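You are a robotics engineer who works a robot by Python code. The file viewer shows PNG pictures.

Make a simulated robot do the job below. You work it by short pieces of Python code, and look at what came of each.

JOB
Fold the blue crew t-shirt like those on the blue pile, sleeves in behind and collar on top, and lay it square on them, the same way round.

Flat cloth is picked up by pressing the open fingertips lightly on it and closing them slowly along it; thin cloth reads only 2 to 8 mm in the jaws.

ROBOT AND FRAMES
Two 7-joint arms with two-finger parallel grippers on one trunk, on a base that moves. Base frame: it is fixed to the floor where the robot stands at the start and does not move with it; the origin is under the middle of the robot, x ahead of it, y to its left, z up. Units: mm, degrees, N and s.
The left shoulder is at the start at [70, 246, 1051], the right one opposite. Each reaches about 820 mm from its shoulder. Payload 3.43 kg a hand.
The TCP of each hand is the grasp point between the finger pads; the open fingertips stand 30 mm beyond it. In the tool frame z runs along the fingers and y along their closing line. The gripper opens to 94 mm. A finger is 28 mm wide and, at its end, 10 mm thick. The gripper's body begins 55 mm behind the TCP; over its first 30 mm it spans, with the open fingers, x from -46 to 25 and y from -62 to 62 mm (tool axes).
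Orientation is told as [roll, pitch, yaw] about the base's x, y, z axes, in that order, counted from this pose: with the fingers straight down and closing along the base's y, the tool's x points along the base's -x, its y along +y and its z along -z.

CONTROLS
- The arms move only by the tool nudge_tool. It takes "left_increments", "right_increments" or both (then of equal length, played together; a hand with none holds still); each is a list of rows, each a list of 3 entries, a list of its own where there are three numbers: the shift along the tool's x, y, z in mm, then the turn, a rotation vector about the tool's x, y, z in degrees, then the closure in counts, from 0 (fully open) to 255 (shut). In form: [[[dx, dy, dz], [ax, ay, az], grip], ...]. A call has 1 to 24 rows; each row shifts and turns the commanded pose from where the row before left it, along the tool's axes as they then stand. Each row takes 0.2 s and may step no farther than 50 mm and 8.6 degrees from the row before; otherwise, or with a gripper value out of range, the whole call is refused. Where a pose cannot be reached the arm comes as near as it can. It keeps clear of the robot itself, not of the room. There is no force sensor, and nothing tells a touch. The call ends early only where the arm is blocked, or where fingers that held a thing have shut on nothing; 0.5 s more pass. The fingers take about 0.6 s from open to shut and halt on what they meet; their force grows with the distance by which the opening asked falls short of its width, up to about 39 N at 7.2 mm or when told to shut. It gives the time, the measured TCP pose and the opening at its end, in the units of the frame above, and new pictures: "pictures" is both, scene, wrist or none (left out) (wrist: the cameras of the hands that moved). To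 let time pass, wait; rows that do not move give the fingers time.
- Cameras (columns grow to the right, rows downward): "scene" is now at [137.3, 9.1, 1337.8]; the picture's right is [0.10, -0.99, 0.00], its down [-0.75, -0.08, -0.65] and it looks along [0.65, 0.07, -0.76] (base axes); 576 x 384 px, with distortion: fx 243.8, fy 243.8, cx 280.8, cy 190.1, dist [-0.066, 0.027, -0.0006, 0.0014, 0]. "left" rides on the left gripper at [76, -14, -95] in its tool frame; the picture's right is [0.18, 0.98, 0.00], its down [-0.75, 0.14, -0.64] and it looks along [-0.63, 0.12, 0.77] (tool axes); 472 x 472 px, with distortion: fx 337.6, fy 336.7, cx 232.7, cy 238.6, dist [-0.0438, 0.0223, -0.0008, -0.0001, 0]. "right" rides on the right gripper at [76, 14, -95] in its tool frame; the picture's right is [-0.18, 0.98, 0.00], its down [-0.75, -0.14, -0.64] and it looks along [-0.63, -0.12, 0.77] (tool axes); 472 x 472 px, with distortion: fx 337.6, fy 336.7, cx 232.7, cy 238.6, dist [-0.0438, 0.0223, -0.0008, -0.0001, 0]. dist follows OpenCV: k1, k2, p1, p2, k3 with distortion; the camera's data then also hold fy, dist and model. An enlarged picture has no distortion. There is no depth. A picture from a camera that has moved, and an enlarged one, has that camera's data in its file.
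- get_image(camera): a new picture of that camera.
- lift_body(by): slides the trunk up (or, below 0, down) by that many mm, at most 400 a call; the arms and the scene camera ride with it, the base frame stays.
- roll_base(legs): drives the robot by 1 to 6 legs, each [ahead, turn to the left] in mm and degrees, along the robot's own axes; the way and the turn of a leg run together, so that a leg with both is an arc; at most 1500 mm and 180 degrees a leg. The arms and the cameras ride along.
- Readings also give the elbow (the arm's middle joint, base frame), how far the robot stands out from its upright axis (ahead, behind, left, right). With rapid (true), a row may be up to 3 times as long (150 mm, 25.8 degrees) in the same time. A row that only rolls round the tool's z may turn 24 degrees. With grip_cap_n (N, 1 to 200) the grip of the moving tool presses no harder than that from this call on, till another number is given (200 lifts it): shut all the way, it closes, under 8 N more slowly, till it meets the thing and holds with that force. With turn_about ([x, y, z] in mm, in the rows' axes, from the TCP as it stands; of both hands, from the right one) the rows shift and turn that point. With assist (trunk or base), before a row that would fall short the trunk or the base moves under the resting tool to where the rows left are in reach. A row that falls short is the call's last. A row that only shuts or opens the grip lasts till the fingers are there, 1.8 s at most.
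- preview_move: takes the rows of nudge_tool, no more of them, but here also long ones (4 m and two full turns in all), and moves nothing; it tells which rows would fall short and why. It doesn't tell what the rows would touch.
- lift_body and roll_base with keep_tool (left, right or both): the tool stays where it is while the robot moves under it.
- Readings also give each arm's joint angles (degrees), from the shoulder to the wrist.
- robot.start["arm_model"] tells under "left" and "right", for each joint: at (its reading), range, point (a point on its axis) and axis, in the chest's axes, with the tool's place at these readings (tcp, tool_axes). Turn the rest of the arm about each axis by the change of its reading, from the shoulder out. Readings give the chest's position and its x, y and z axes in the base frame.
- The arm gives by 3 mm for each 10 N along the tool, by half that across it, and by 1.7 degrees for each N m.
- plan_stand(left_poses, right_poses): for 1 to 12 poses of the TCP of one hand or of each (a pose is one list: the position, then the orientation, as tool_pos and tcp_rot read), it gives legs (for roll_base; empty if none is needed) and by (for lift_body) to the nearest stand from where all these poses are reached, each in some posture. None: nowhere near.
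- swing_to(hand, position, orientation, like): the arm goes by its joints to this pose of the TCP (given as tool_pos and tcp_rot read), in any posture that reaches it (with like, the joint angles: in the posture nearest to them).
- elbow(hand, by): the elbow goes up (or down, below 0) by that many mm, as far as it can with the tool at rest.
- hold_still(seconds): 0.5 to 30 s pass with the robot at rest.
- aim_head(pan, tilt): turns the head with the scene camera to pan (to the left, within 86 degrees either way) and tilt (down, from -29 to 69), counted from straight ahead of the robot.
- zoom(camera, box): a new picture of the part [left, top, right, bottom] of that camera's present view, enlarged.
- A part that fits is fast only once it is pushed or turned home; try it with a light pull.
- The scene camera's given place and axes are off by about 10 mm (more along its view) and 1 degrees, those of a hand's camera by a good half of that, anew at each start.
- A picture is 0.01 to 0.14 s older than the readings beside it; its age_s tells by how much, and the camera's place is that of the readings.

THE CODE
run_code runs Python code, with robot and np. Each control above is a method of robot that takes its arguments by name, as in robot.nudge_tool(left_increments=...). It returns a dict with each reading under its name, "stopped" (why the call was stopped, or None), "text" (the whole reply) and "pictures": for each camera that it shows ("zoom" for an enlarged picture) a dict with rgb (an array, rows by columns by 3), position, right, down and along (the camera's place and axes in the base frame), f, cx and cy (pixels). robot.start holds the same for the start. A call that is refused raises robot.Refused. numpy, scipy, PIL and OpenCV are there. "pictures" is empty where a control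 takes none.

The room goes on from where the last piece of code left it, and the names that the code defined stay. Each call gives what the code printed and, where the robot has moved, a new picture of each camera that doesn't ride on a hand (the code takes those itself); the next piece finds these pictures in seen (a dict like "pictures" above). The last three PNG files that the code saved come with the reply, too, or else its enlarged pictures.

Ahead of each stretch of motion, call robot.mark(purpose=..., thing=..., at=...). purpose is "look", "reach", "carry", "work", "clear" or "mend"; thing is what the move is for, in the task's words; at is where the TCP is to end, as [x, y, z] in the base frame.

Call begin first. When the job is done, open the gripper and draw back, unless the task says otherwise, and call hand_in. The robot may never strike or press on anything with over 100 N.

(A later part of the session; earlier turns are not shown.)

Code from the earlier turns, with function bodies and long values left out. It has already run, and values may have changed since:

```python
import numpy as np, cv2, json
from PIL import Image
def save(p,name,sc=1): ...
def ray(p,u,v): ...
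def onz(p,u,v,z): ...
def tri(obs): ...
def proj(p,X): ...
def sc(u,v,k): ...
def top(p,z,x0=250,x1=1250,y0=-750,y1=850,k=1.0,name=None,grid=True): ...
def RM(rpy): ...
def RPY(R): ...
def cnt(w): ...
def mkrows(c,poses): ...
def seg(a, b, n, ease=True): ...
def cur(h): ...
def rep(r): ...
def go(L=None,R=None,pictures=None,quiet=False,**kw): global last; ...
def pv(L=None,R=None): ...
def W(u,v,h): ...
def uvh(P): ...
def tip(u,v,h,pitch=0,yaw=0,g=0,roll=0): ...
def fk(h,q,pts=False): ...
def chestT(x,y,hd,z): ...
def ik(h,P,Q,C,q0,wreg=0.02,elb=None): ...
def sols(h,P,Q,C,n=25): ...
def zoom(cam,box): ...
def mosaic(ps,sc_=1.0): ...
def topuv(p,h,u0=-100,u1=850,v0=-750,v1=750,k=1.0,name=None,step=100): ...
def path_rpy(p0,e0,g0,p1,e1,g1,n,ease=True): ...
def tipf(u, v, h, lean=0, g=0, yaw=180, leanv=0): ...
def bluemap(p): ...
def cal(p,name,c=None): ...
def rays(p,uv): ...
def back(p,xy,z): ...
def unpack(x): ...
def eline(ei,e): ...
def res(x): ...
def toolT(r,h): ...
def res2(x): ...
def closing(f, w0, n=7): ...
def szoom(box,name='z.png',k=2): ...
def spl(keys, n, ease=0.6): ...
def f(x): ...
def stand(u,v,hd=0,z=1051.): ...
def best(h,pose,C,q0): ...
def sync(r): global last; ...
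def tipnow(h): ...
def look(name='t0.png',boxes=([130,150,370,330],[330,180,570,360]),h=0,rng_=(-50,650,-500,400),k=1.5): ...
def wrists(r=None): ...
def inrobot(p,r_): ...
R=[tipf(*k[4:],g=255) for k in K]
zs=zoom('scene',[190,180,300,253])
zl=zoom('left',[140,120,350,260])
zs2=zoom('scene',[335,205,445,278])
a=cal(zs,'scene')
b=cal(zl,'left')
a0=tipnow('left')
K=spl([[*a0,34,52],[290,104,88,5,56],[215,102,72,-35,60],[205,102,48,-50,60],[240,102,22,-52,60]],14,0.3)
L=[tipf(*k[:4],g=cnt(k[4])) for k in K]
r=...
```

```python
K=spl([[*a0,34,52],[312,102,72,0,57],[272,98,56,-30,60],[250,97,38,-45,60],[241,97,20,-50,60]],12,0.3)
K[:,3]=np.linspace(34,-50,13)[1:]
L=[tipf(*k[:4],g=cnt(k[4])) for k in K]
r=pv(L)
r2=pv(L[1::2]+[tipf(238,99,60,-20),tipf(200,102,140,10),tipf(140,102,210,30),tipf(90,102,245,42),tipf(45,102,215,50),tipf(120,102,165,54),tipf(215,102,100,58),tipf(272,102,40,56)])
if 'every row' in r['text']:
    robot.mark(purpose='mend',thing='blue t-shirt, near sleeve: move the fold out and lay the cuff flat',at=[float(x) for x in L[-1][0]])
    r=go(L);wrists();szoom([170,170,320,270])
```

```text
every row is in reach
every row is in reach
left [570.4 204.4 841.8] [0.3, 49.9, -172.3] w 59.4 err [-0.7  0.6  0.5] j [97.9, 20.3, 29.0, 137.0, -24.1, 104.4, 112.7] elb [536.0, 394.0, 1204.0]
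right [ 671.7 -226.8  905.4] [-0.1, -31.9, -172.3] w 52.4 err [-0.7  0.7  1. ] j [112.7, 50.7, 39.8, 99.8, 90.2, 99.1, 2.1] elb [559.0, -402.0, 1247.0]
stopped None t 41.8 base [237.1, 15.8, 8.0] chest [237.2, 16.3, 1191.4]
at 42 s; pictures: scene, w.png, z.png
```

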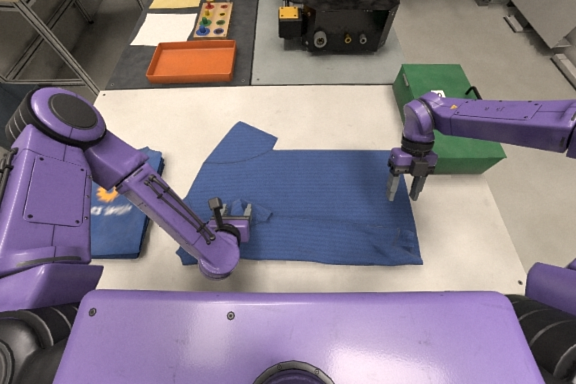

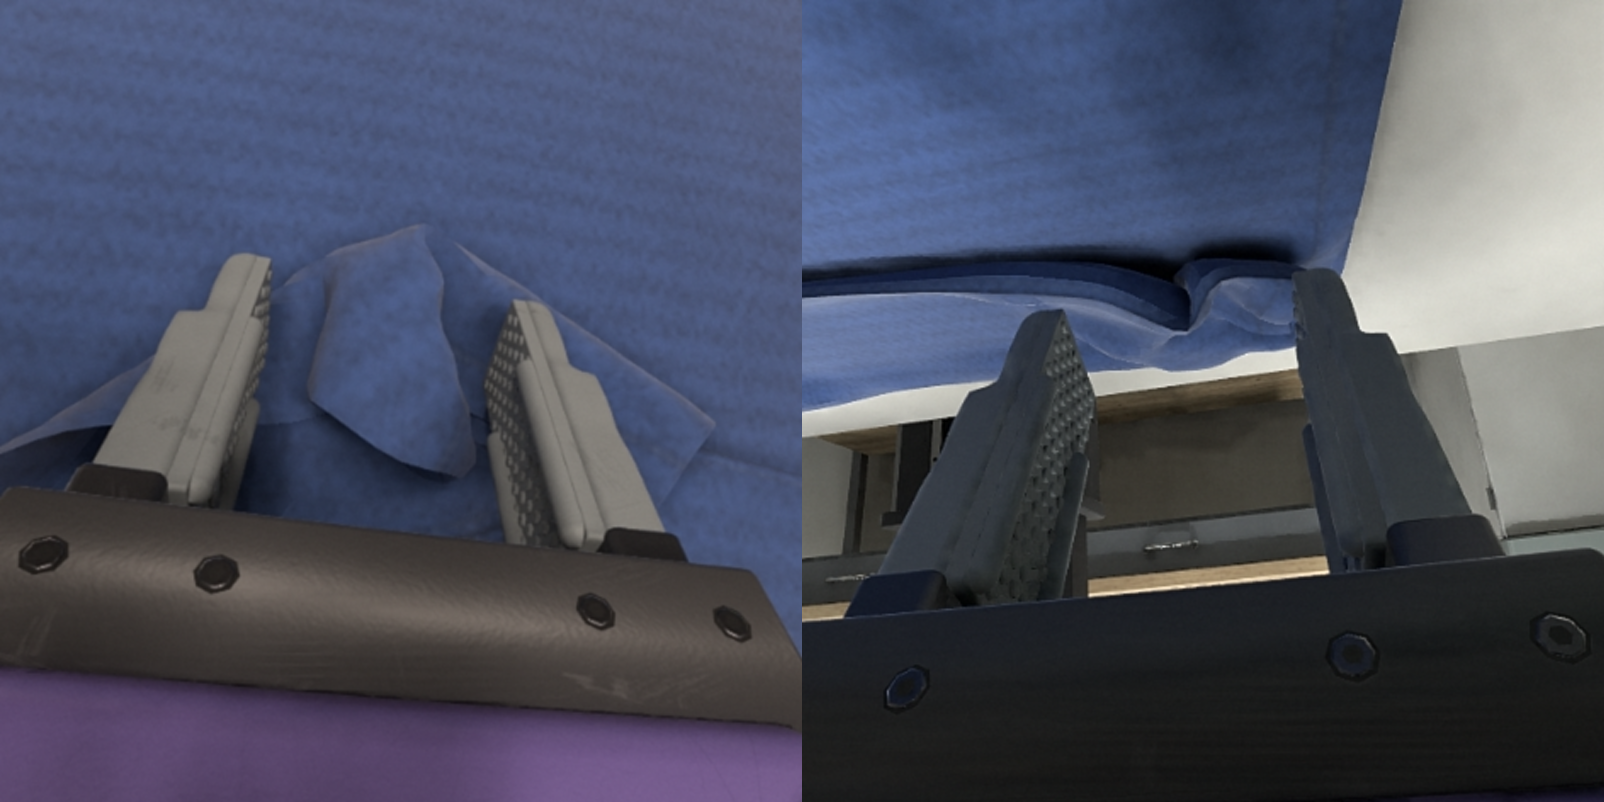

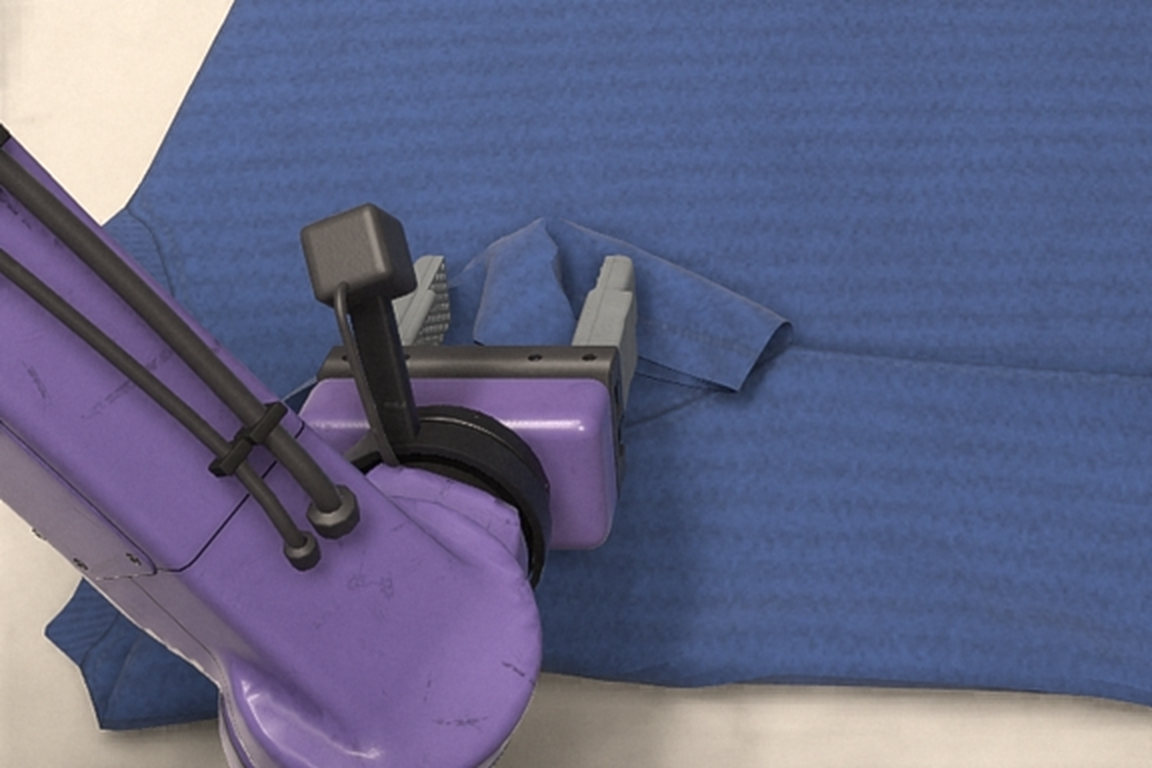

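```python
L=closing(lambda t:tipf(241,97,20-1.5*min(1,3*t),-50),60,5)
K=spl([[241,97,18.5,-50],[238,99,60,-20],[215,102,115,3]],8,0.4);K[:,3]=np.linspace(-50,5,9)[1:]
L+=[tipf(*k,g=255) for k in K]
r=pv(L)
if 'every row' in r['text']:
    r=go(L);wrists();szoom([160,150,340,270])
```

```text
every row is in reach
left [569.9 209.2 947.6] [0.2, -5.0, -172.4] w 7.4 err [-0.1  0.5  0.7] j [118.5, 44.6, 51.3, 129.3, 78.9, 76.8, 52.5] elb [449.0, 483.0, 1281.0]
right [ 671.7 -226.9  905.3] [-0.1, -31.9, -172.3] w 52.4 err [-0.7  0.6  0.9] j [112.7, 50.7, 39.8, 99.8, 90.2, 99.1, 2.1] elb [559.0, -402.0, 1247.0]
stopped None t 51.5 base [237.1, 15.8, 8.0] chest [237.3, 16.1, 1191.4]
at 52 s; pictures: scene, w.png, z.png
```

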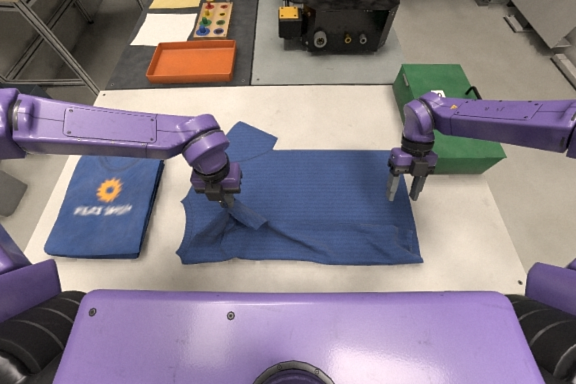

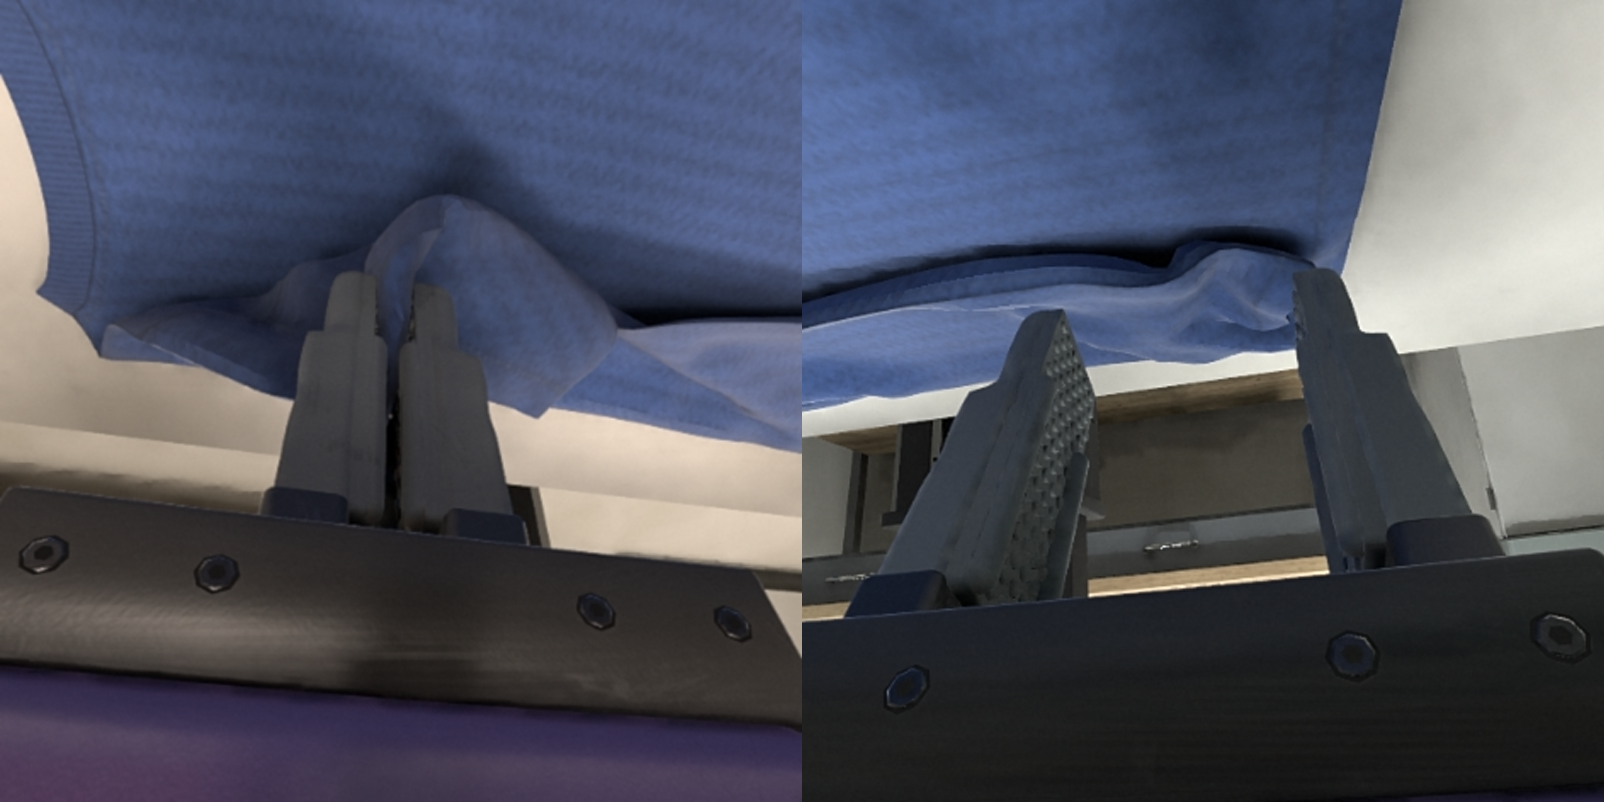

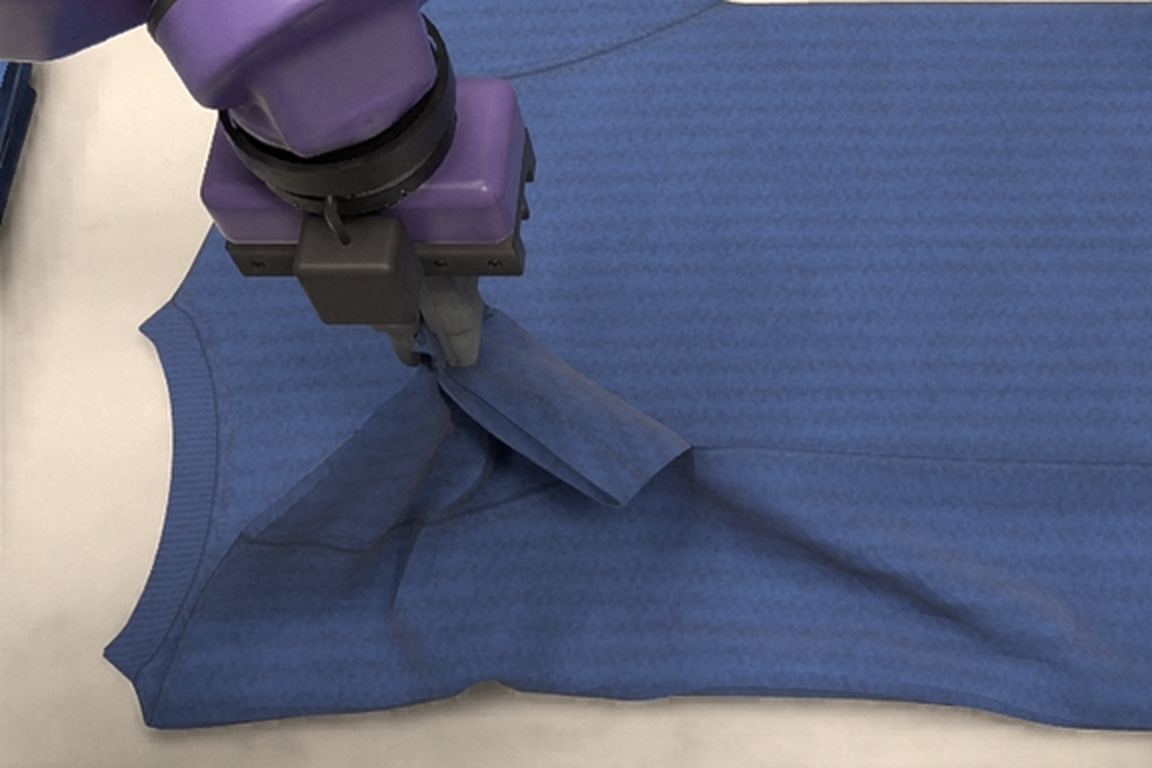

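```python
K=spl([[215,102,115,5],[160,104,185,24],[100,106,225,40],[55,106,215,49],[30,106,192,54]],11,0.5)
L=[tipf(*k,g=255) for k in K]
r=pv(L)
if 'every row' in r['text']:
    r=go(L);wrists();look(boxes=([130,150,340,290],[300,150,510,290]))
```

```text
every row is in reach
left [ 407.5  191.1 1012.2] [0.2, -54.2, -172.5] w 7.4 err [-0.1  0.6  0.6] j [114.2, 48.1, 52.9, 134.1, 112.1, 99.6, 34.3] elb [443.1, 495.0, 1262.0]
right [ 671.8 -226.8  905.3] [-0.1, -31.9, -172.3] w 52.4 err [-0.6  0.7  0.9] j [112.7, 50.7, 39.8, 99.8, 90.2, 99.1, 2.1] elb [559.0, -402.0, 1247.0]
stopped None t 54.4 base [237.1, 15.8, 8.0] chest [237.4, 16.2, 1191.4]
at 55 s; pictures: scene, w.png, t0.png
```

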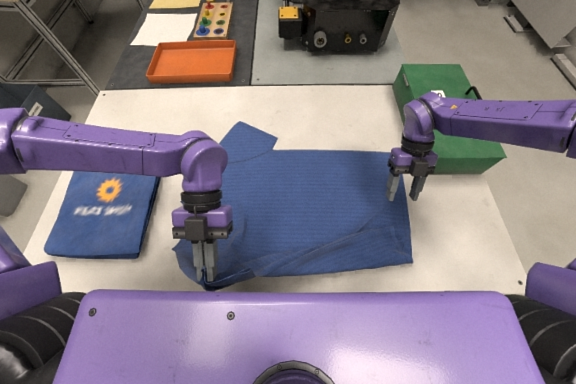

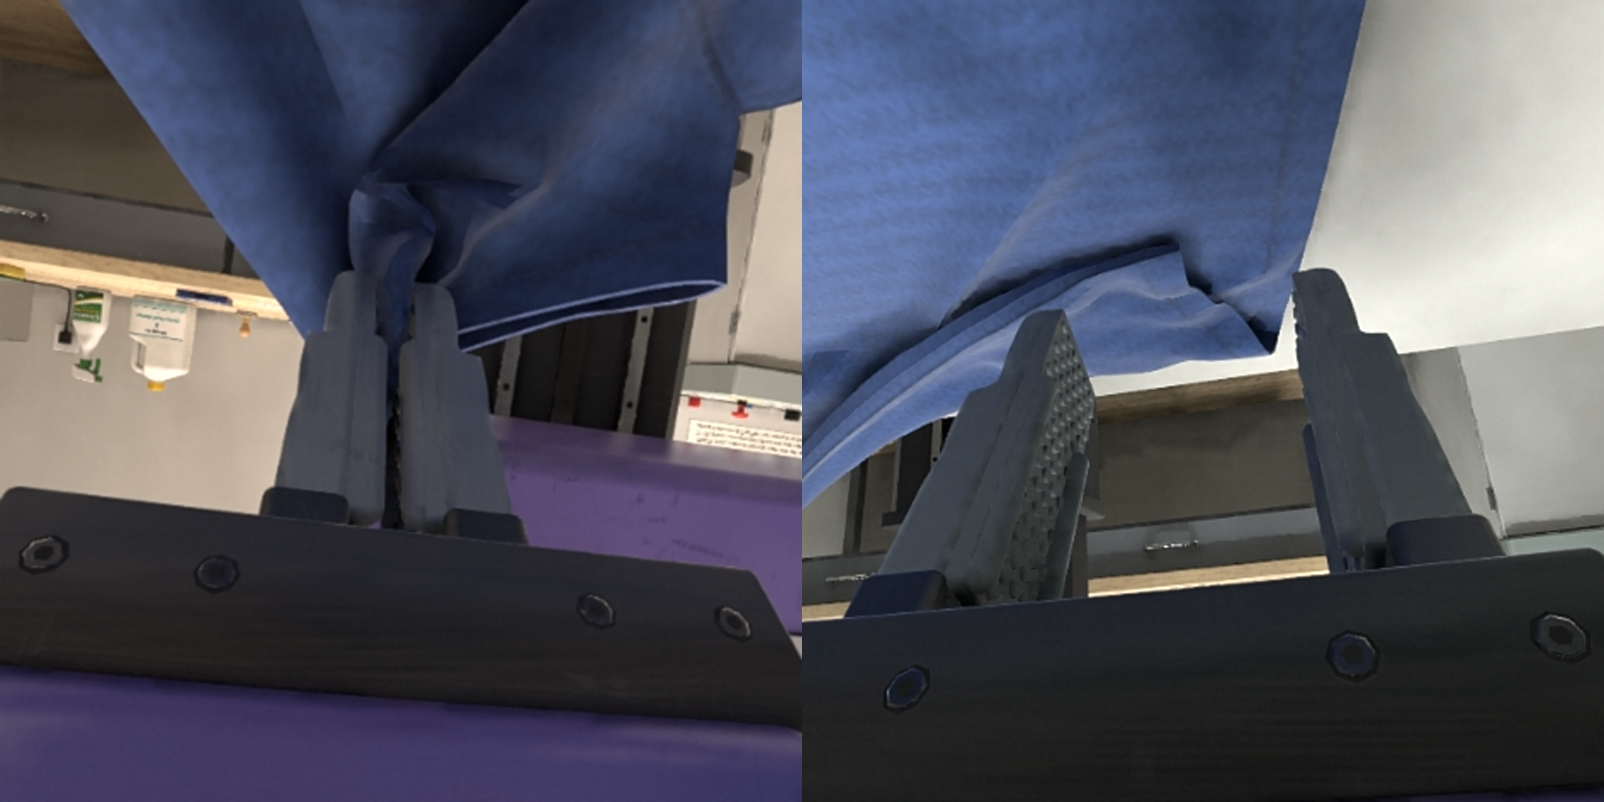

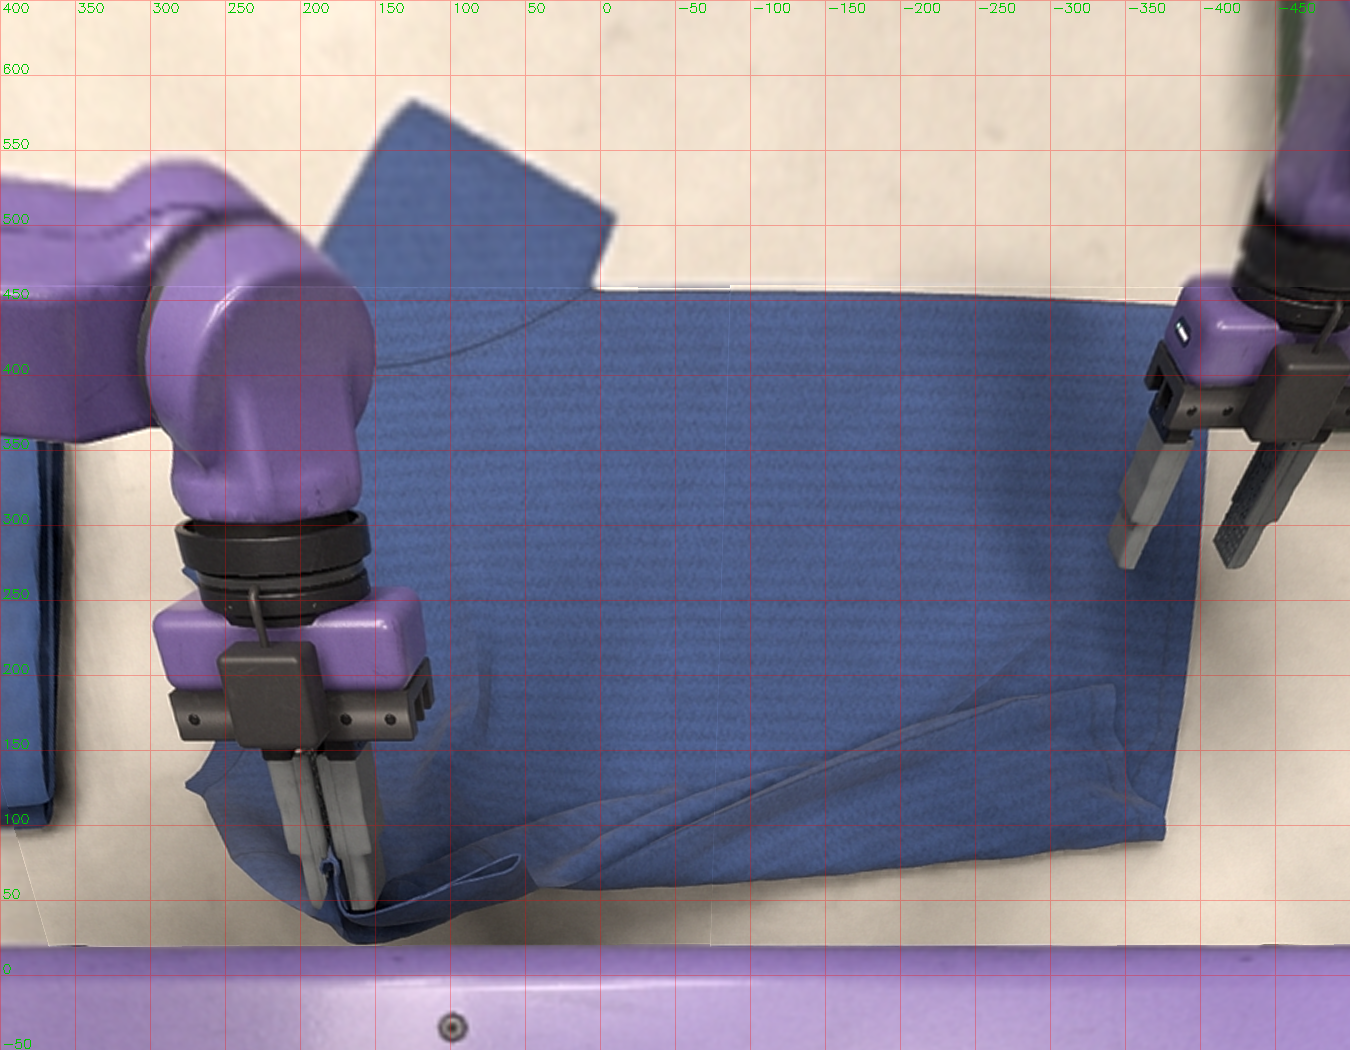

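```python
K=spl([[30,106,192,54],[62,104,162,56],[122,102,126,60],[190,102,86,64]],9,0.5)
L=[tipf(*k,g=255) for k in K]
r=go(L);wrists();look(boxes=([130,150,340,290],[300,150,510,290]))
```

```text
left [568.9 208.8 901.3] [0.2, -64.0, -172.5] w 7.4 err [-0.4  0.2  0.1] j [95.0, 22.2, 46.5, 82.1, 108.2, 120.5, -3.2] elb [535.0, 397.0, 1195.0]
right [ 671.9 -226.9  905.2] [-0.1, -31.9, -172.3] w 52.4 err [-0.5  0.6  0.8] j [112.7, 50.7, 39.8, 99.8, 90.2, 99.1, 2.1] elb [559.0, -402.0, 1247.0]
stopped None t 57.1 base [237.1, 15.8, 8.0] chest [237.5, 16.1, 1191.4]
at 57 s; pictures: scene, w.png, t0.png
```

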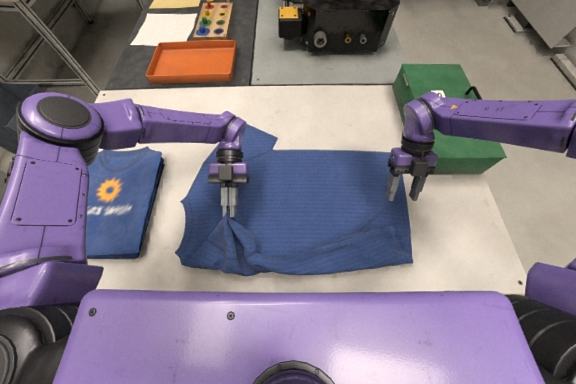

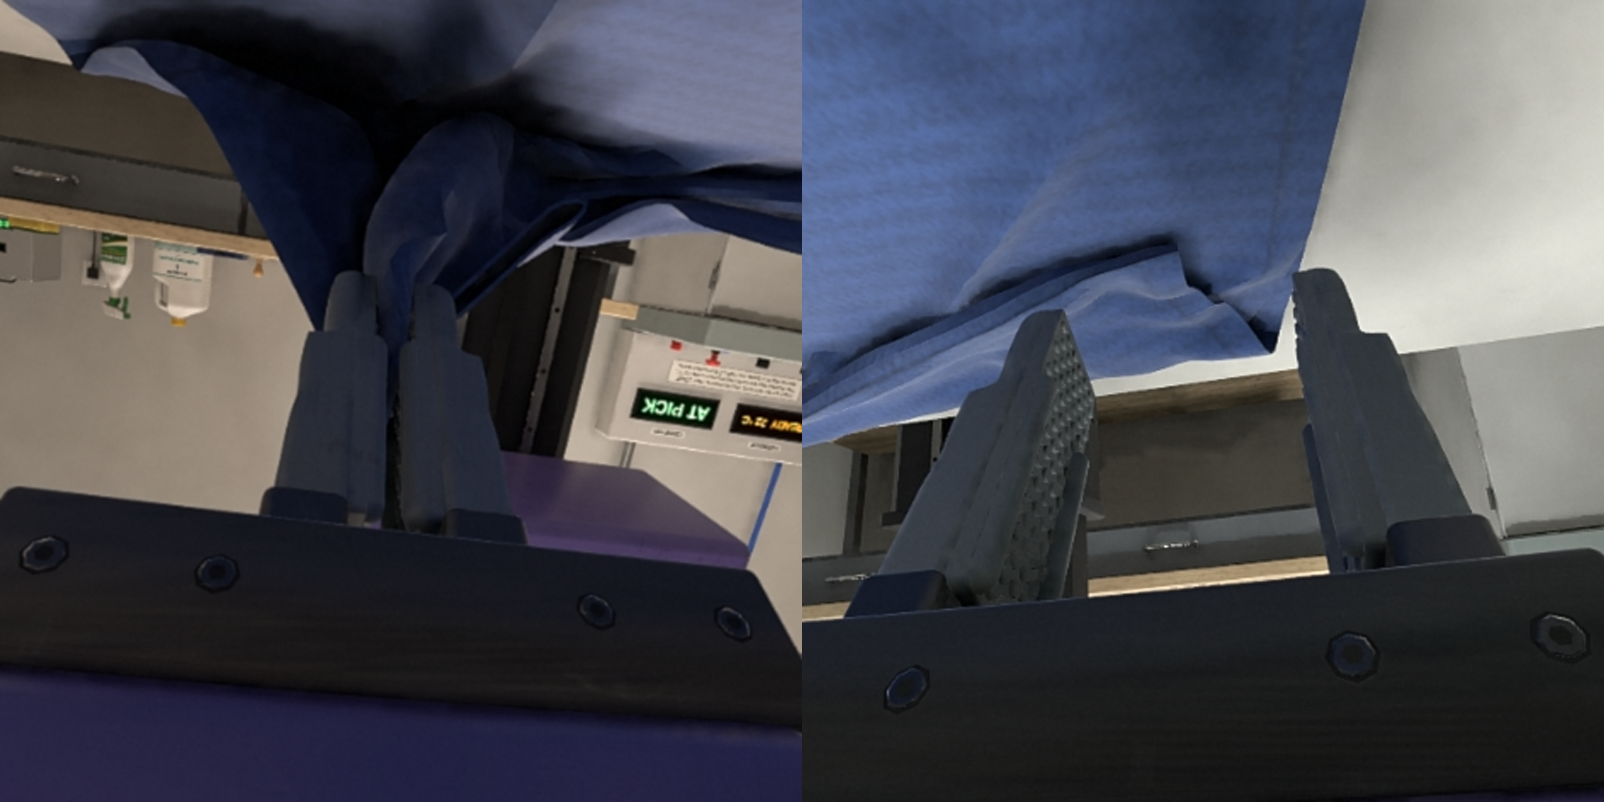

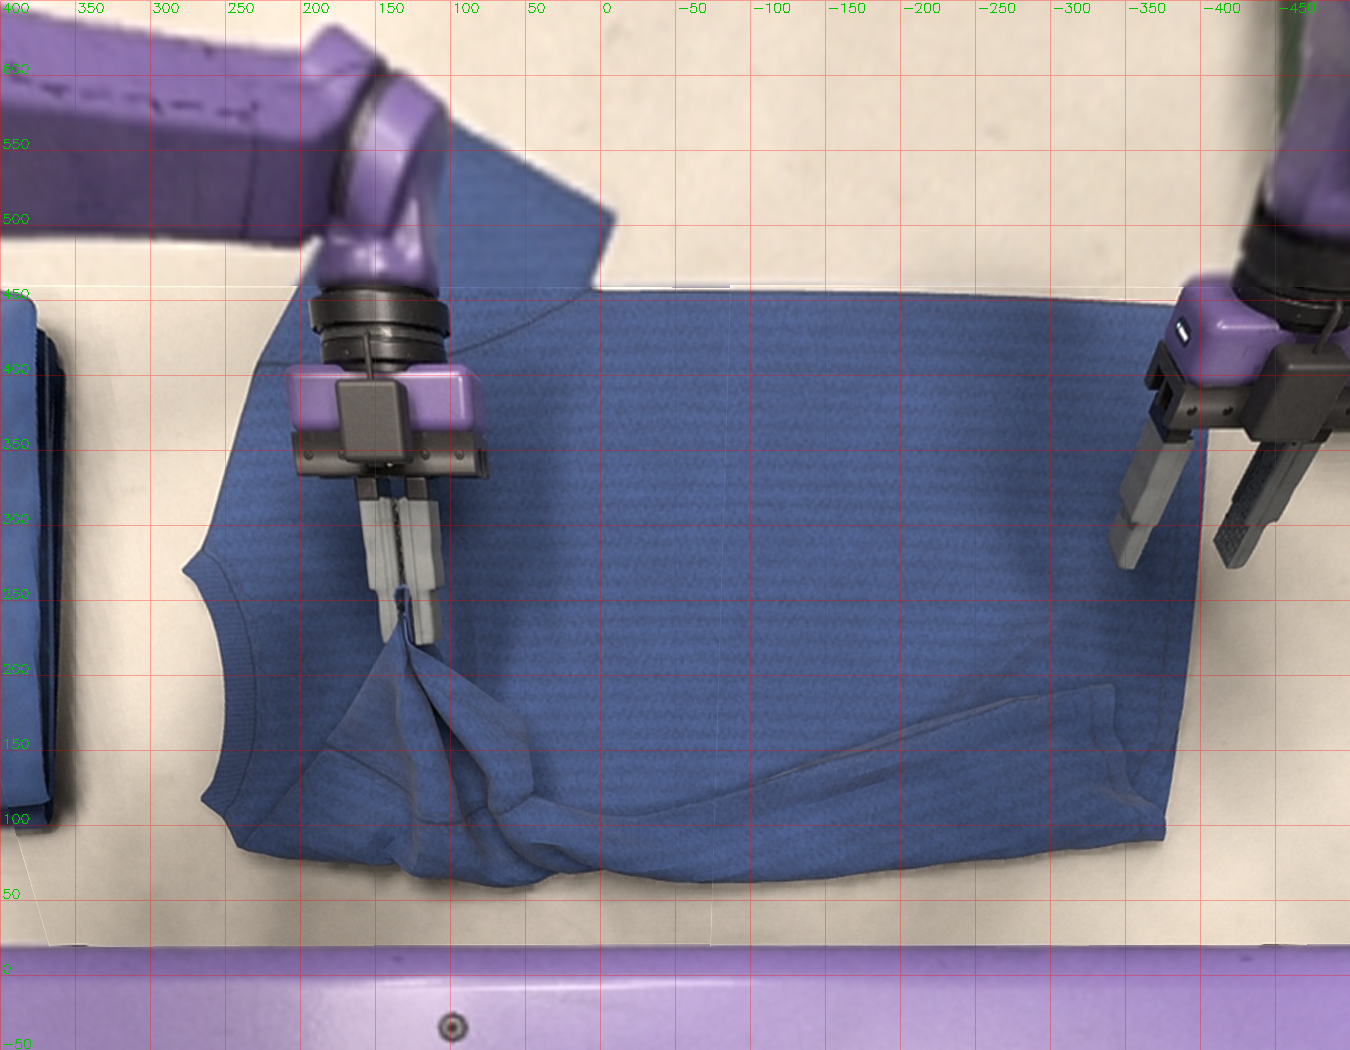

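```python
K=spl([[190,102,86,64],[225,104,60,61],[252,106,40,56]],4,0.5)
L=[tipf(*k,g=255) for k in K]
r=go(L);wrists();look(boxes=([130,150,340,290],[300,150,510,290]))
```

```text
left [627.7 221.2 858.6] [0.1, -56.3, -172.4] w 7.4 err [-0.4  0.5 -0.2] j [89.6, 15.3, 45.5, 64.3, 104.7, 120.6, -10.8] elb [547.0, 364.0, 1168.0]
right [ 671.8 -226.9  905.3] [-0.1, -31.9, -172.3] w 52.4 err [-0.6  0.6  0.9] j [112.7, 50.7, 39.8, 99.8, 90.2, 99.1, 2.1] elb [559.0, -402.0, 1247.0]
stopped None t 58.8 base [237.1, 15.8, 8.0] chest [237.4, 16.1, 1191.4]
at 59 s; pictures: scene, w.png, t0.png
```

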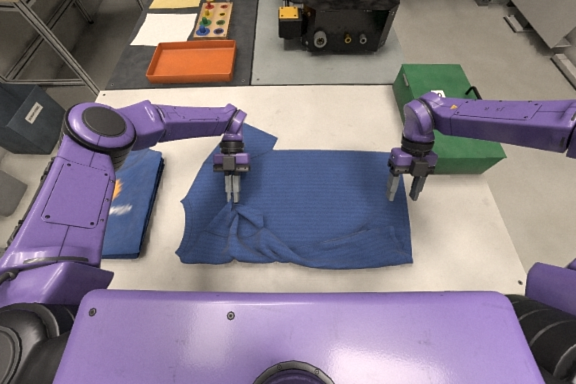

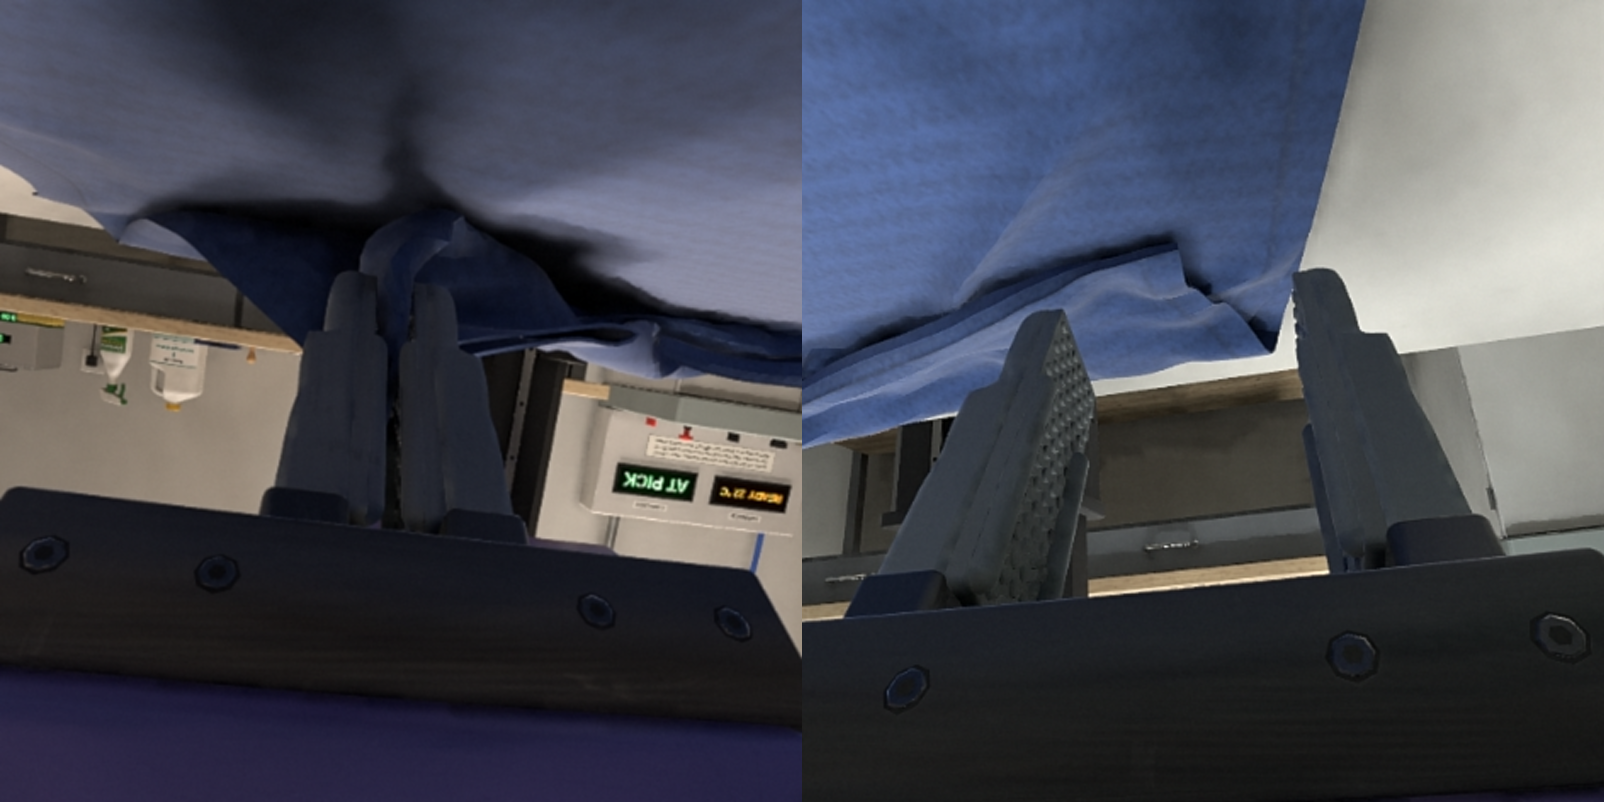

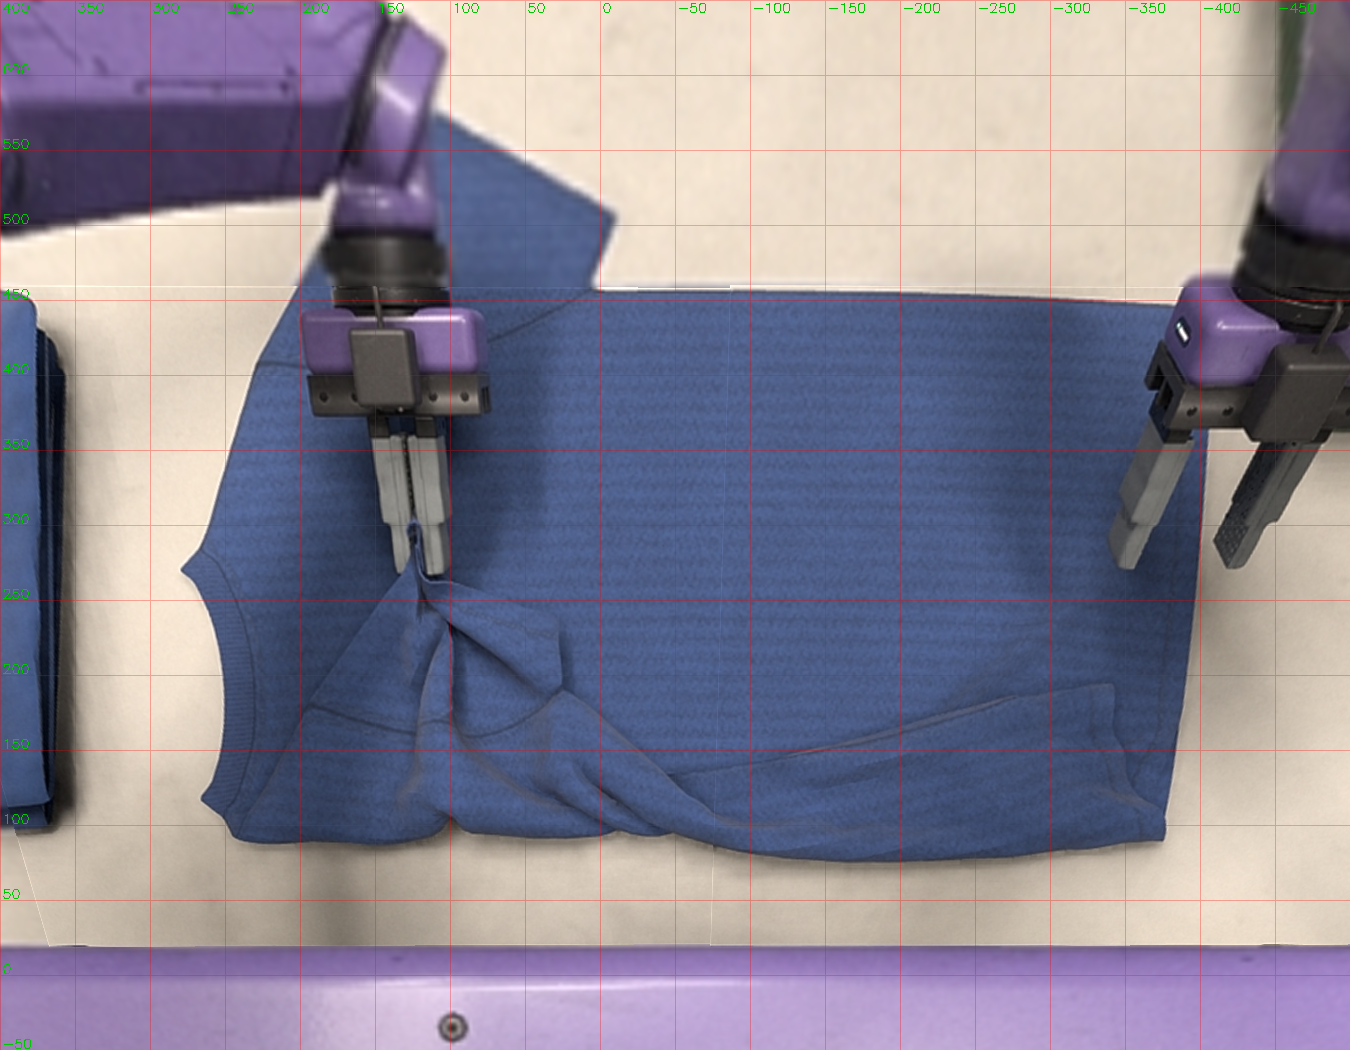

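```python
zs2=zoom('scene',[325,205,435,278]);save(zs2,'z1.png',2)
zr=zoom('right',[130,90,320,280]);Image.fromarray(cv2.resize(zr['rgb'].astype(np.uint8),None,fx=2.2,fy=2.2,interpolation=cv2.INTER_CUBIC)).save('z2.png')
zs=zoom('scene',[180,185,330,285]);save(zs,'z3.png',2)
```

```text
at 59 s; pictures: z1.png, z2.png, z3.png
```

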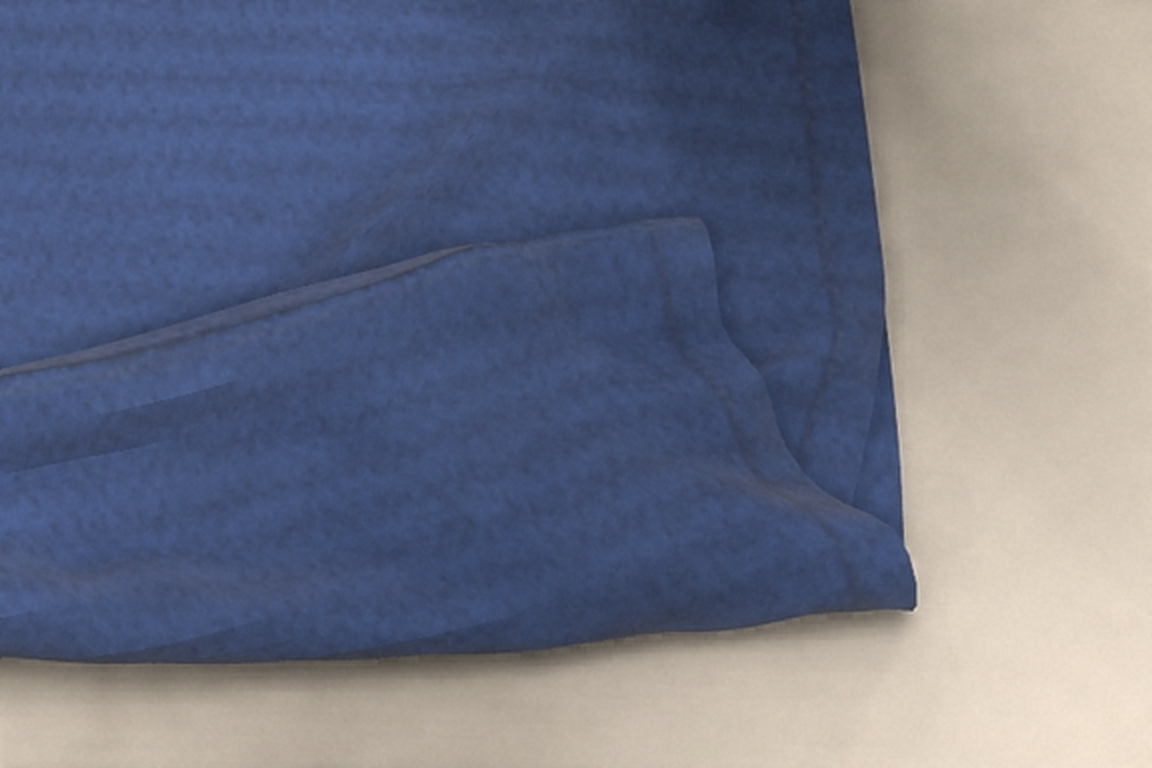

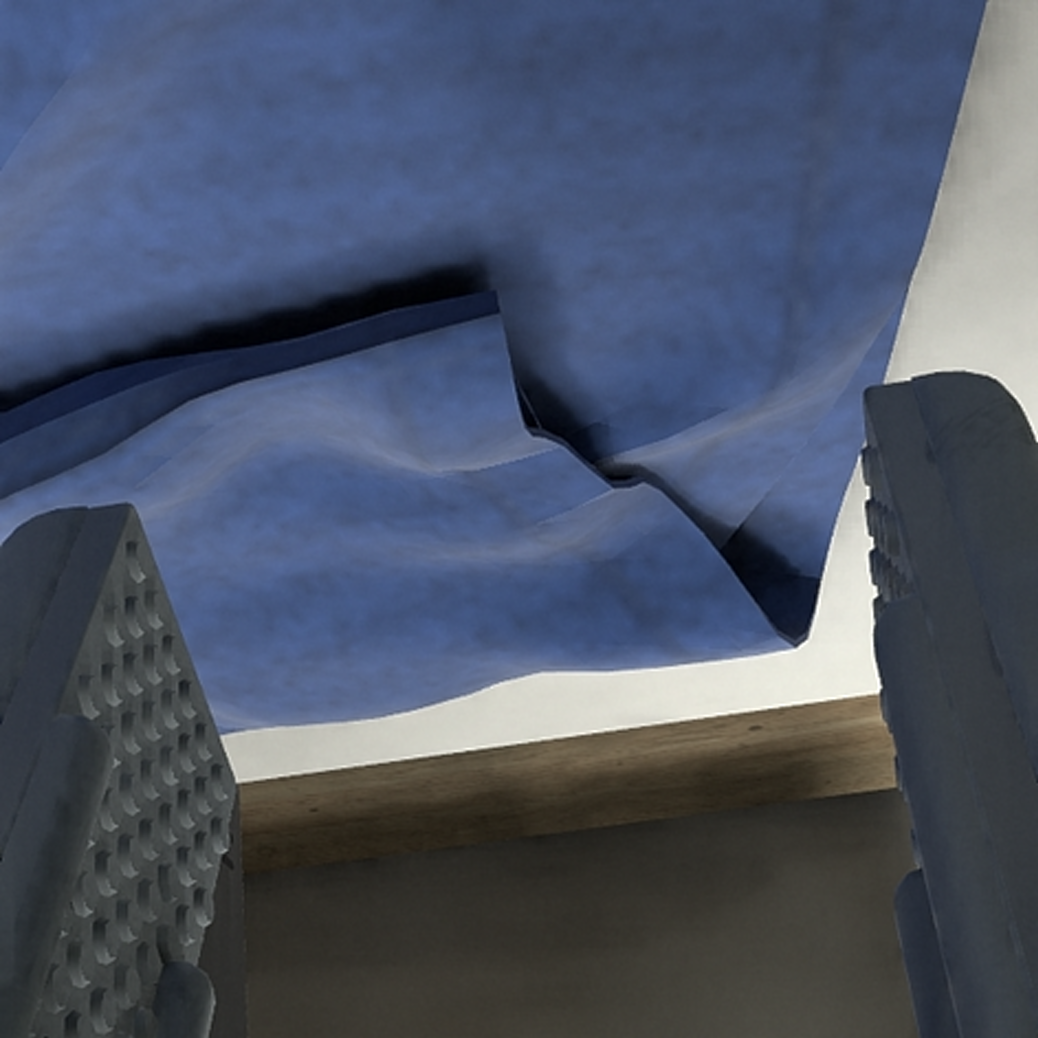

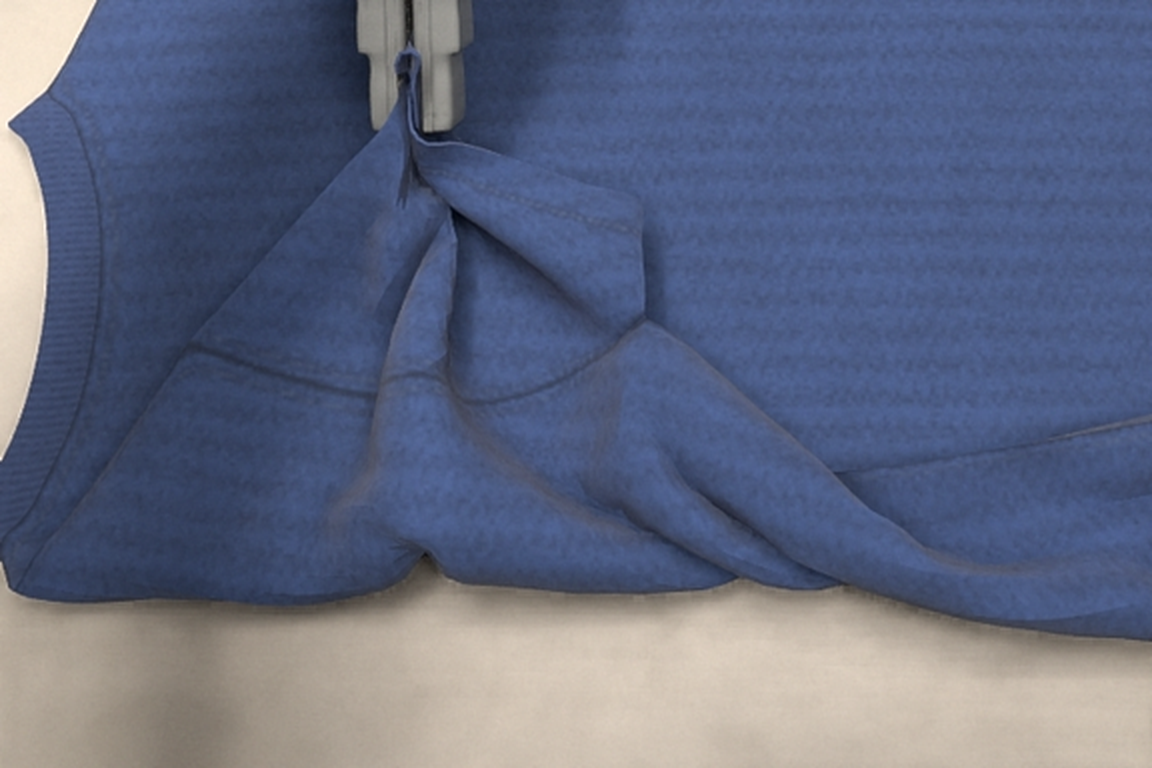

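```python
a=cal(zs2,'scene');b=cal(zr,'right')
for nm,p1,p2 in(('corner top',(705,228),(499,314)),('corner low',(700,218),(496,292)),('hem kink',(720,318),(526,428)),('hem kink2',(762,382),(615,486)),('fold end',(916,605),(797,646)),('seam',(470,246),(215,390)),('body hem split',(886,318),(898,308))):
    X,e=tri([(a,*sc(*p1,2)),(b,*sc(*p2,2.2))]);print(nm,uvh(X),e)
print(tipnow('right'))
```

```text
corner top [ 186.8 -336.    13.8] [0.2, 0.2]
corner low [ 189.9 -336.1   12.7] [0.4, 0.4]
hem kink [ 161.7 -334.9   14.4] [0.3, 0.3]
hem kink2 [ 144.3 -343.3   14.8] [1.4, 1.4]
fold end [  87.2 -367.2   18.5] [0.8, 0.8]
seam [ 179.4 -286.5    7.2] [12.6, 12.6]
body hem split [ 164.  -383.5    6.6] [0.9, 0.9]
[ 244. -344.   77.]
at 59 s; pictures: none, as the robot has not moved
```

```python
b0=tipnow('right')
K=spl([[*b0,32],[200,-328,55,12],[174,-321,24,0],[172,-321,4,0]],7,0.6)
R=[tipf(*k,g=cnt(52)) for k in K]
robot.mark(purpose='mend',thing='blue t-shirt, near flap: pull out the pleat',at=[float(x) for x in R[-1][0]])
r=go(None,R);wrists()
```

```text
left [627.7 221.2 858.8] [0.1, -56.2, -172.4] w 7.4 err [-0.4  0.5  0. ] j [89.6, 15.3, 45.5, 64.4, 104.7, 120.5, -10.7] elb [547.0, 364.0, 1169.0]
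right [ 581.3 -215.8  837.1] [-0.2, 0.0, -172.1] w 52.6 err [-0.9  0.8  1.1] j [115.5, 74.3, 27.6, 136.0, 46.4, 69.8, 45.5] elb [471.0, -478.0, 1207.0]
stopped None t 61.3 base [237.1, 15.8, 8.0] chest [237.1, 16.1, 1191.4]
at 62 s; pictures: scene, w.png
```

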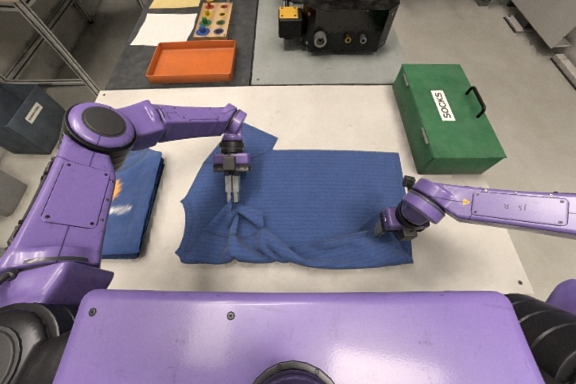

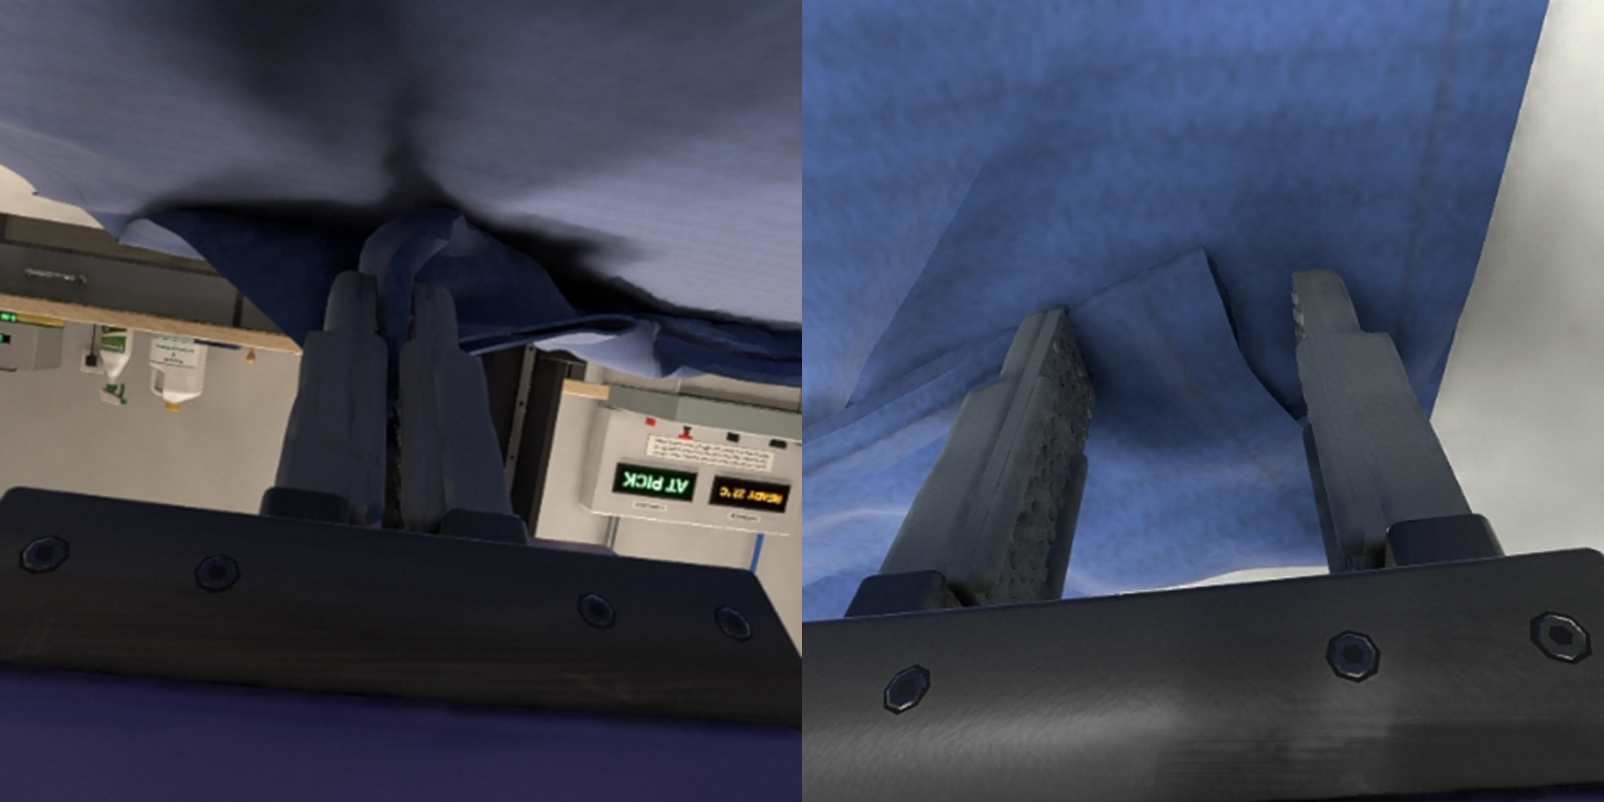

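```python
R=closing(lambda t:tipf(172,-321,4,0),52,6)+[tipf(172,-325,12,0,g=255),tipf(172,-334,24,2,g=255)]
r=go(None,R);wrists();szoom([300,170,450,280])
```

```text
left [627.8 221.  858.7] [0.1, -56.2, -172.4] w 7.4 err [-0.3  0.3 -0.1] j [89.6, 15.3, 45.5, 64.4, 104.7, 120.5, -10.7] elb [547.0, 364.0, 1169.0]
right [ 584.3 -228.9  856.6] [-0.1, -2.0, -172.1] w 4.0 err [-0.7  0.4  0.6] j [122.1, 79.6, 25.7, 136.5, 49.2, 76.6, 36.3] elb [448.0, -488.0, 1203.0]
stopped None t 69.4 base [237.1, 15.8, 8.0] chest [237.3, 16.0, 1191.4]
at 70 s; pictures: scene, w.png, z.png
```

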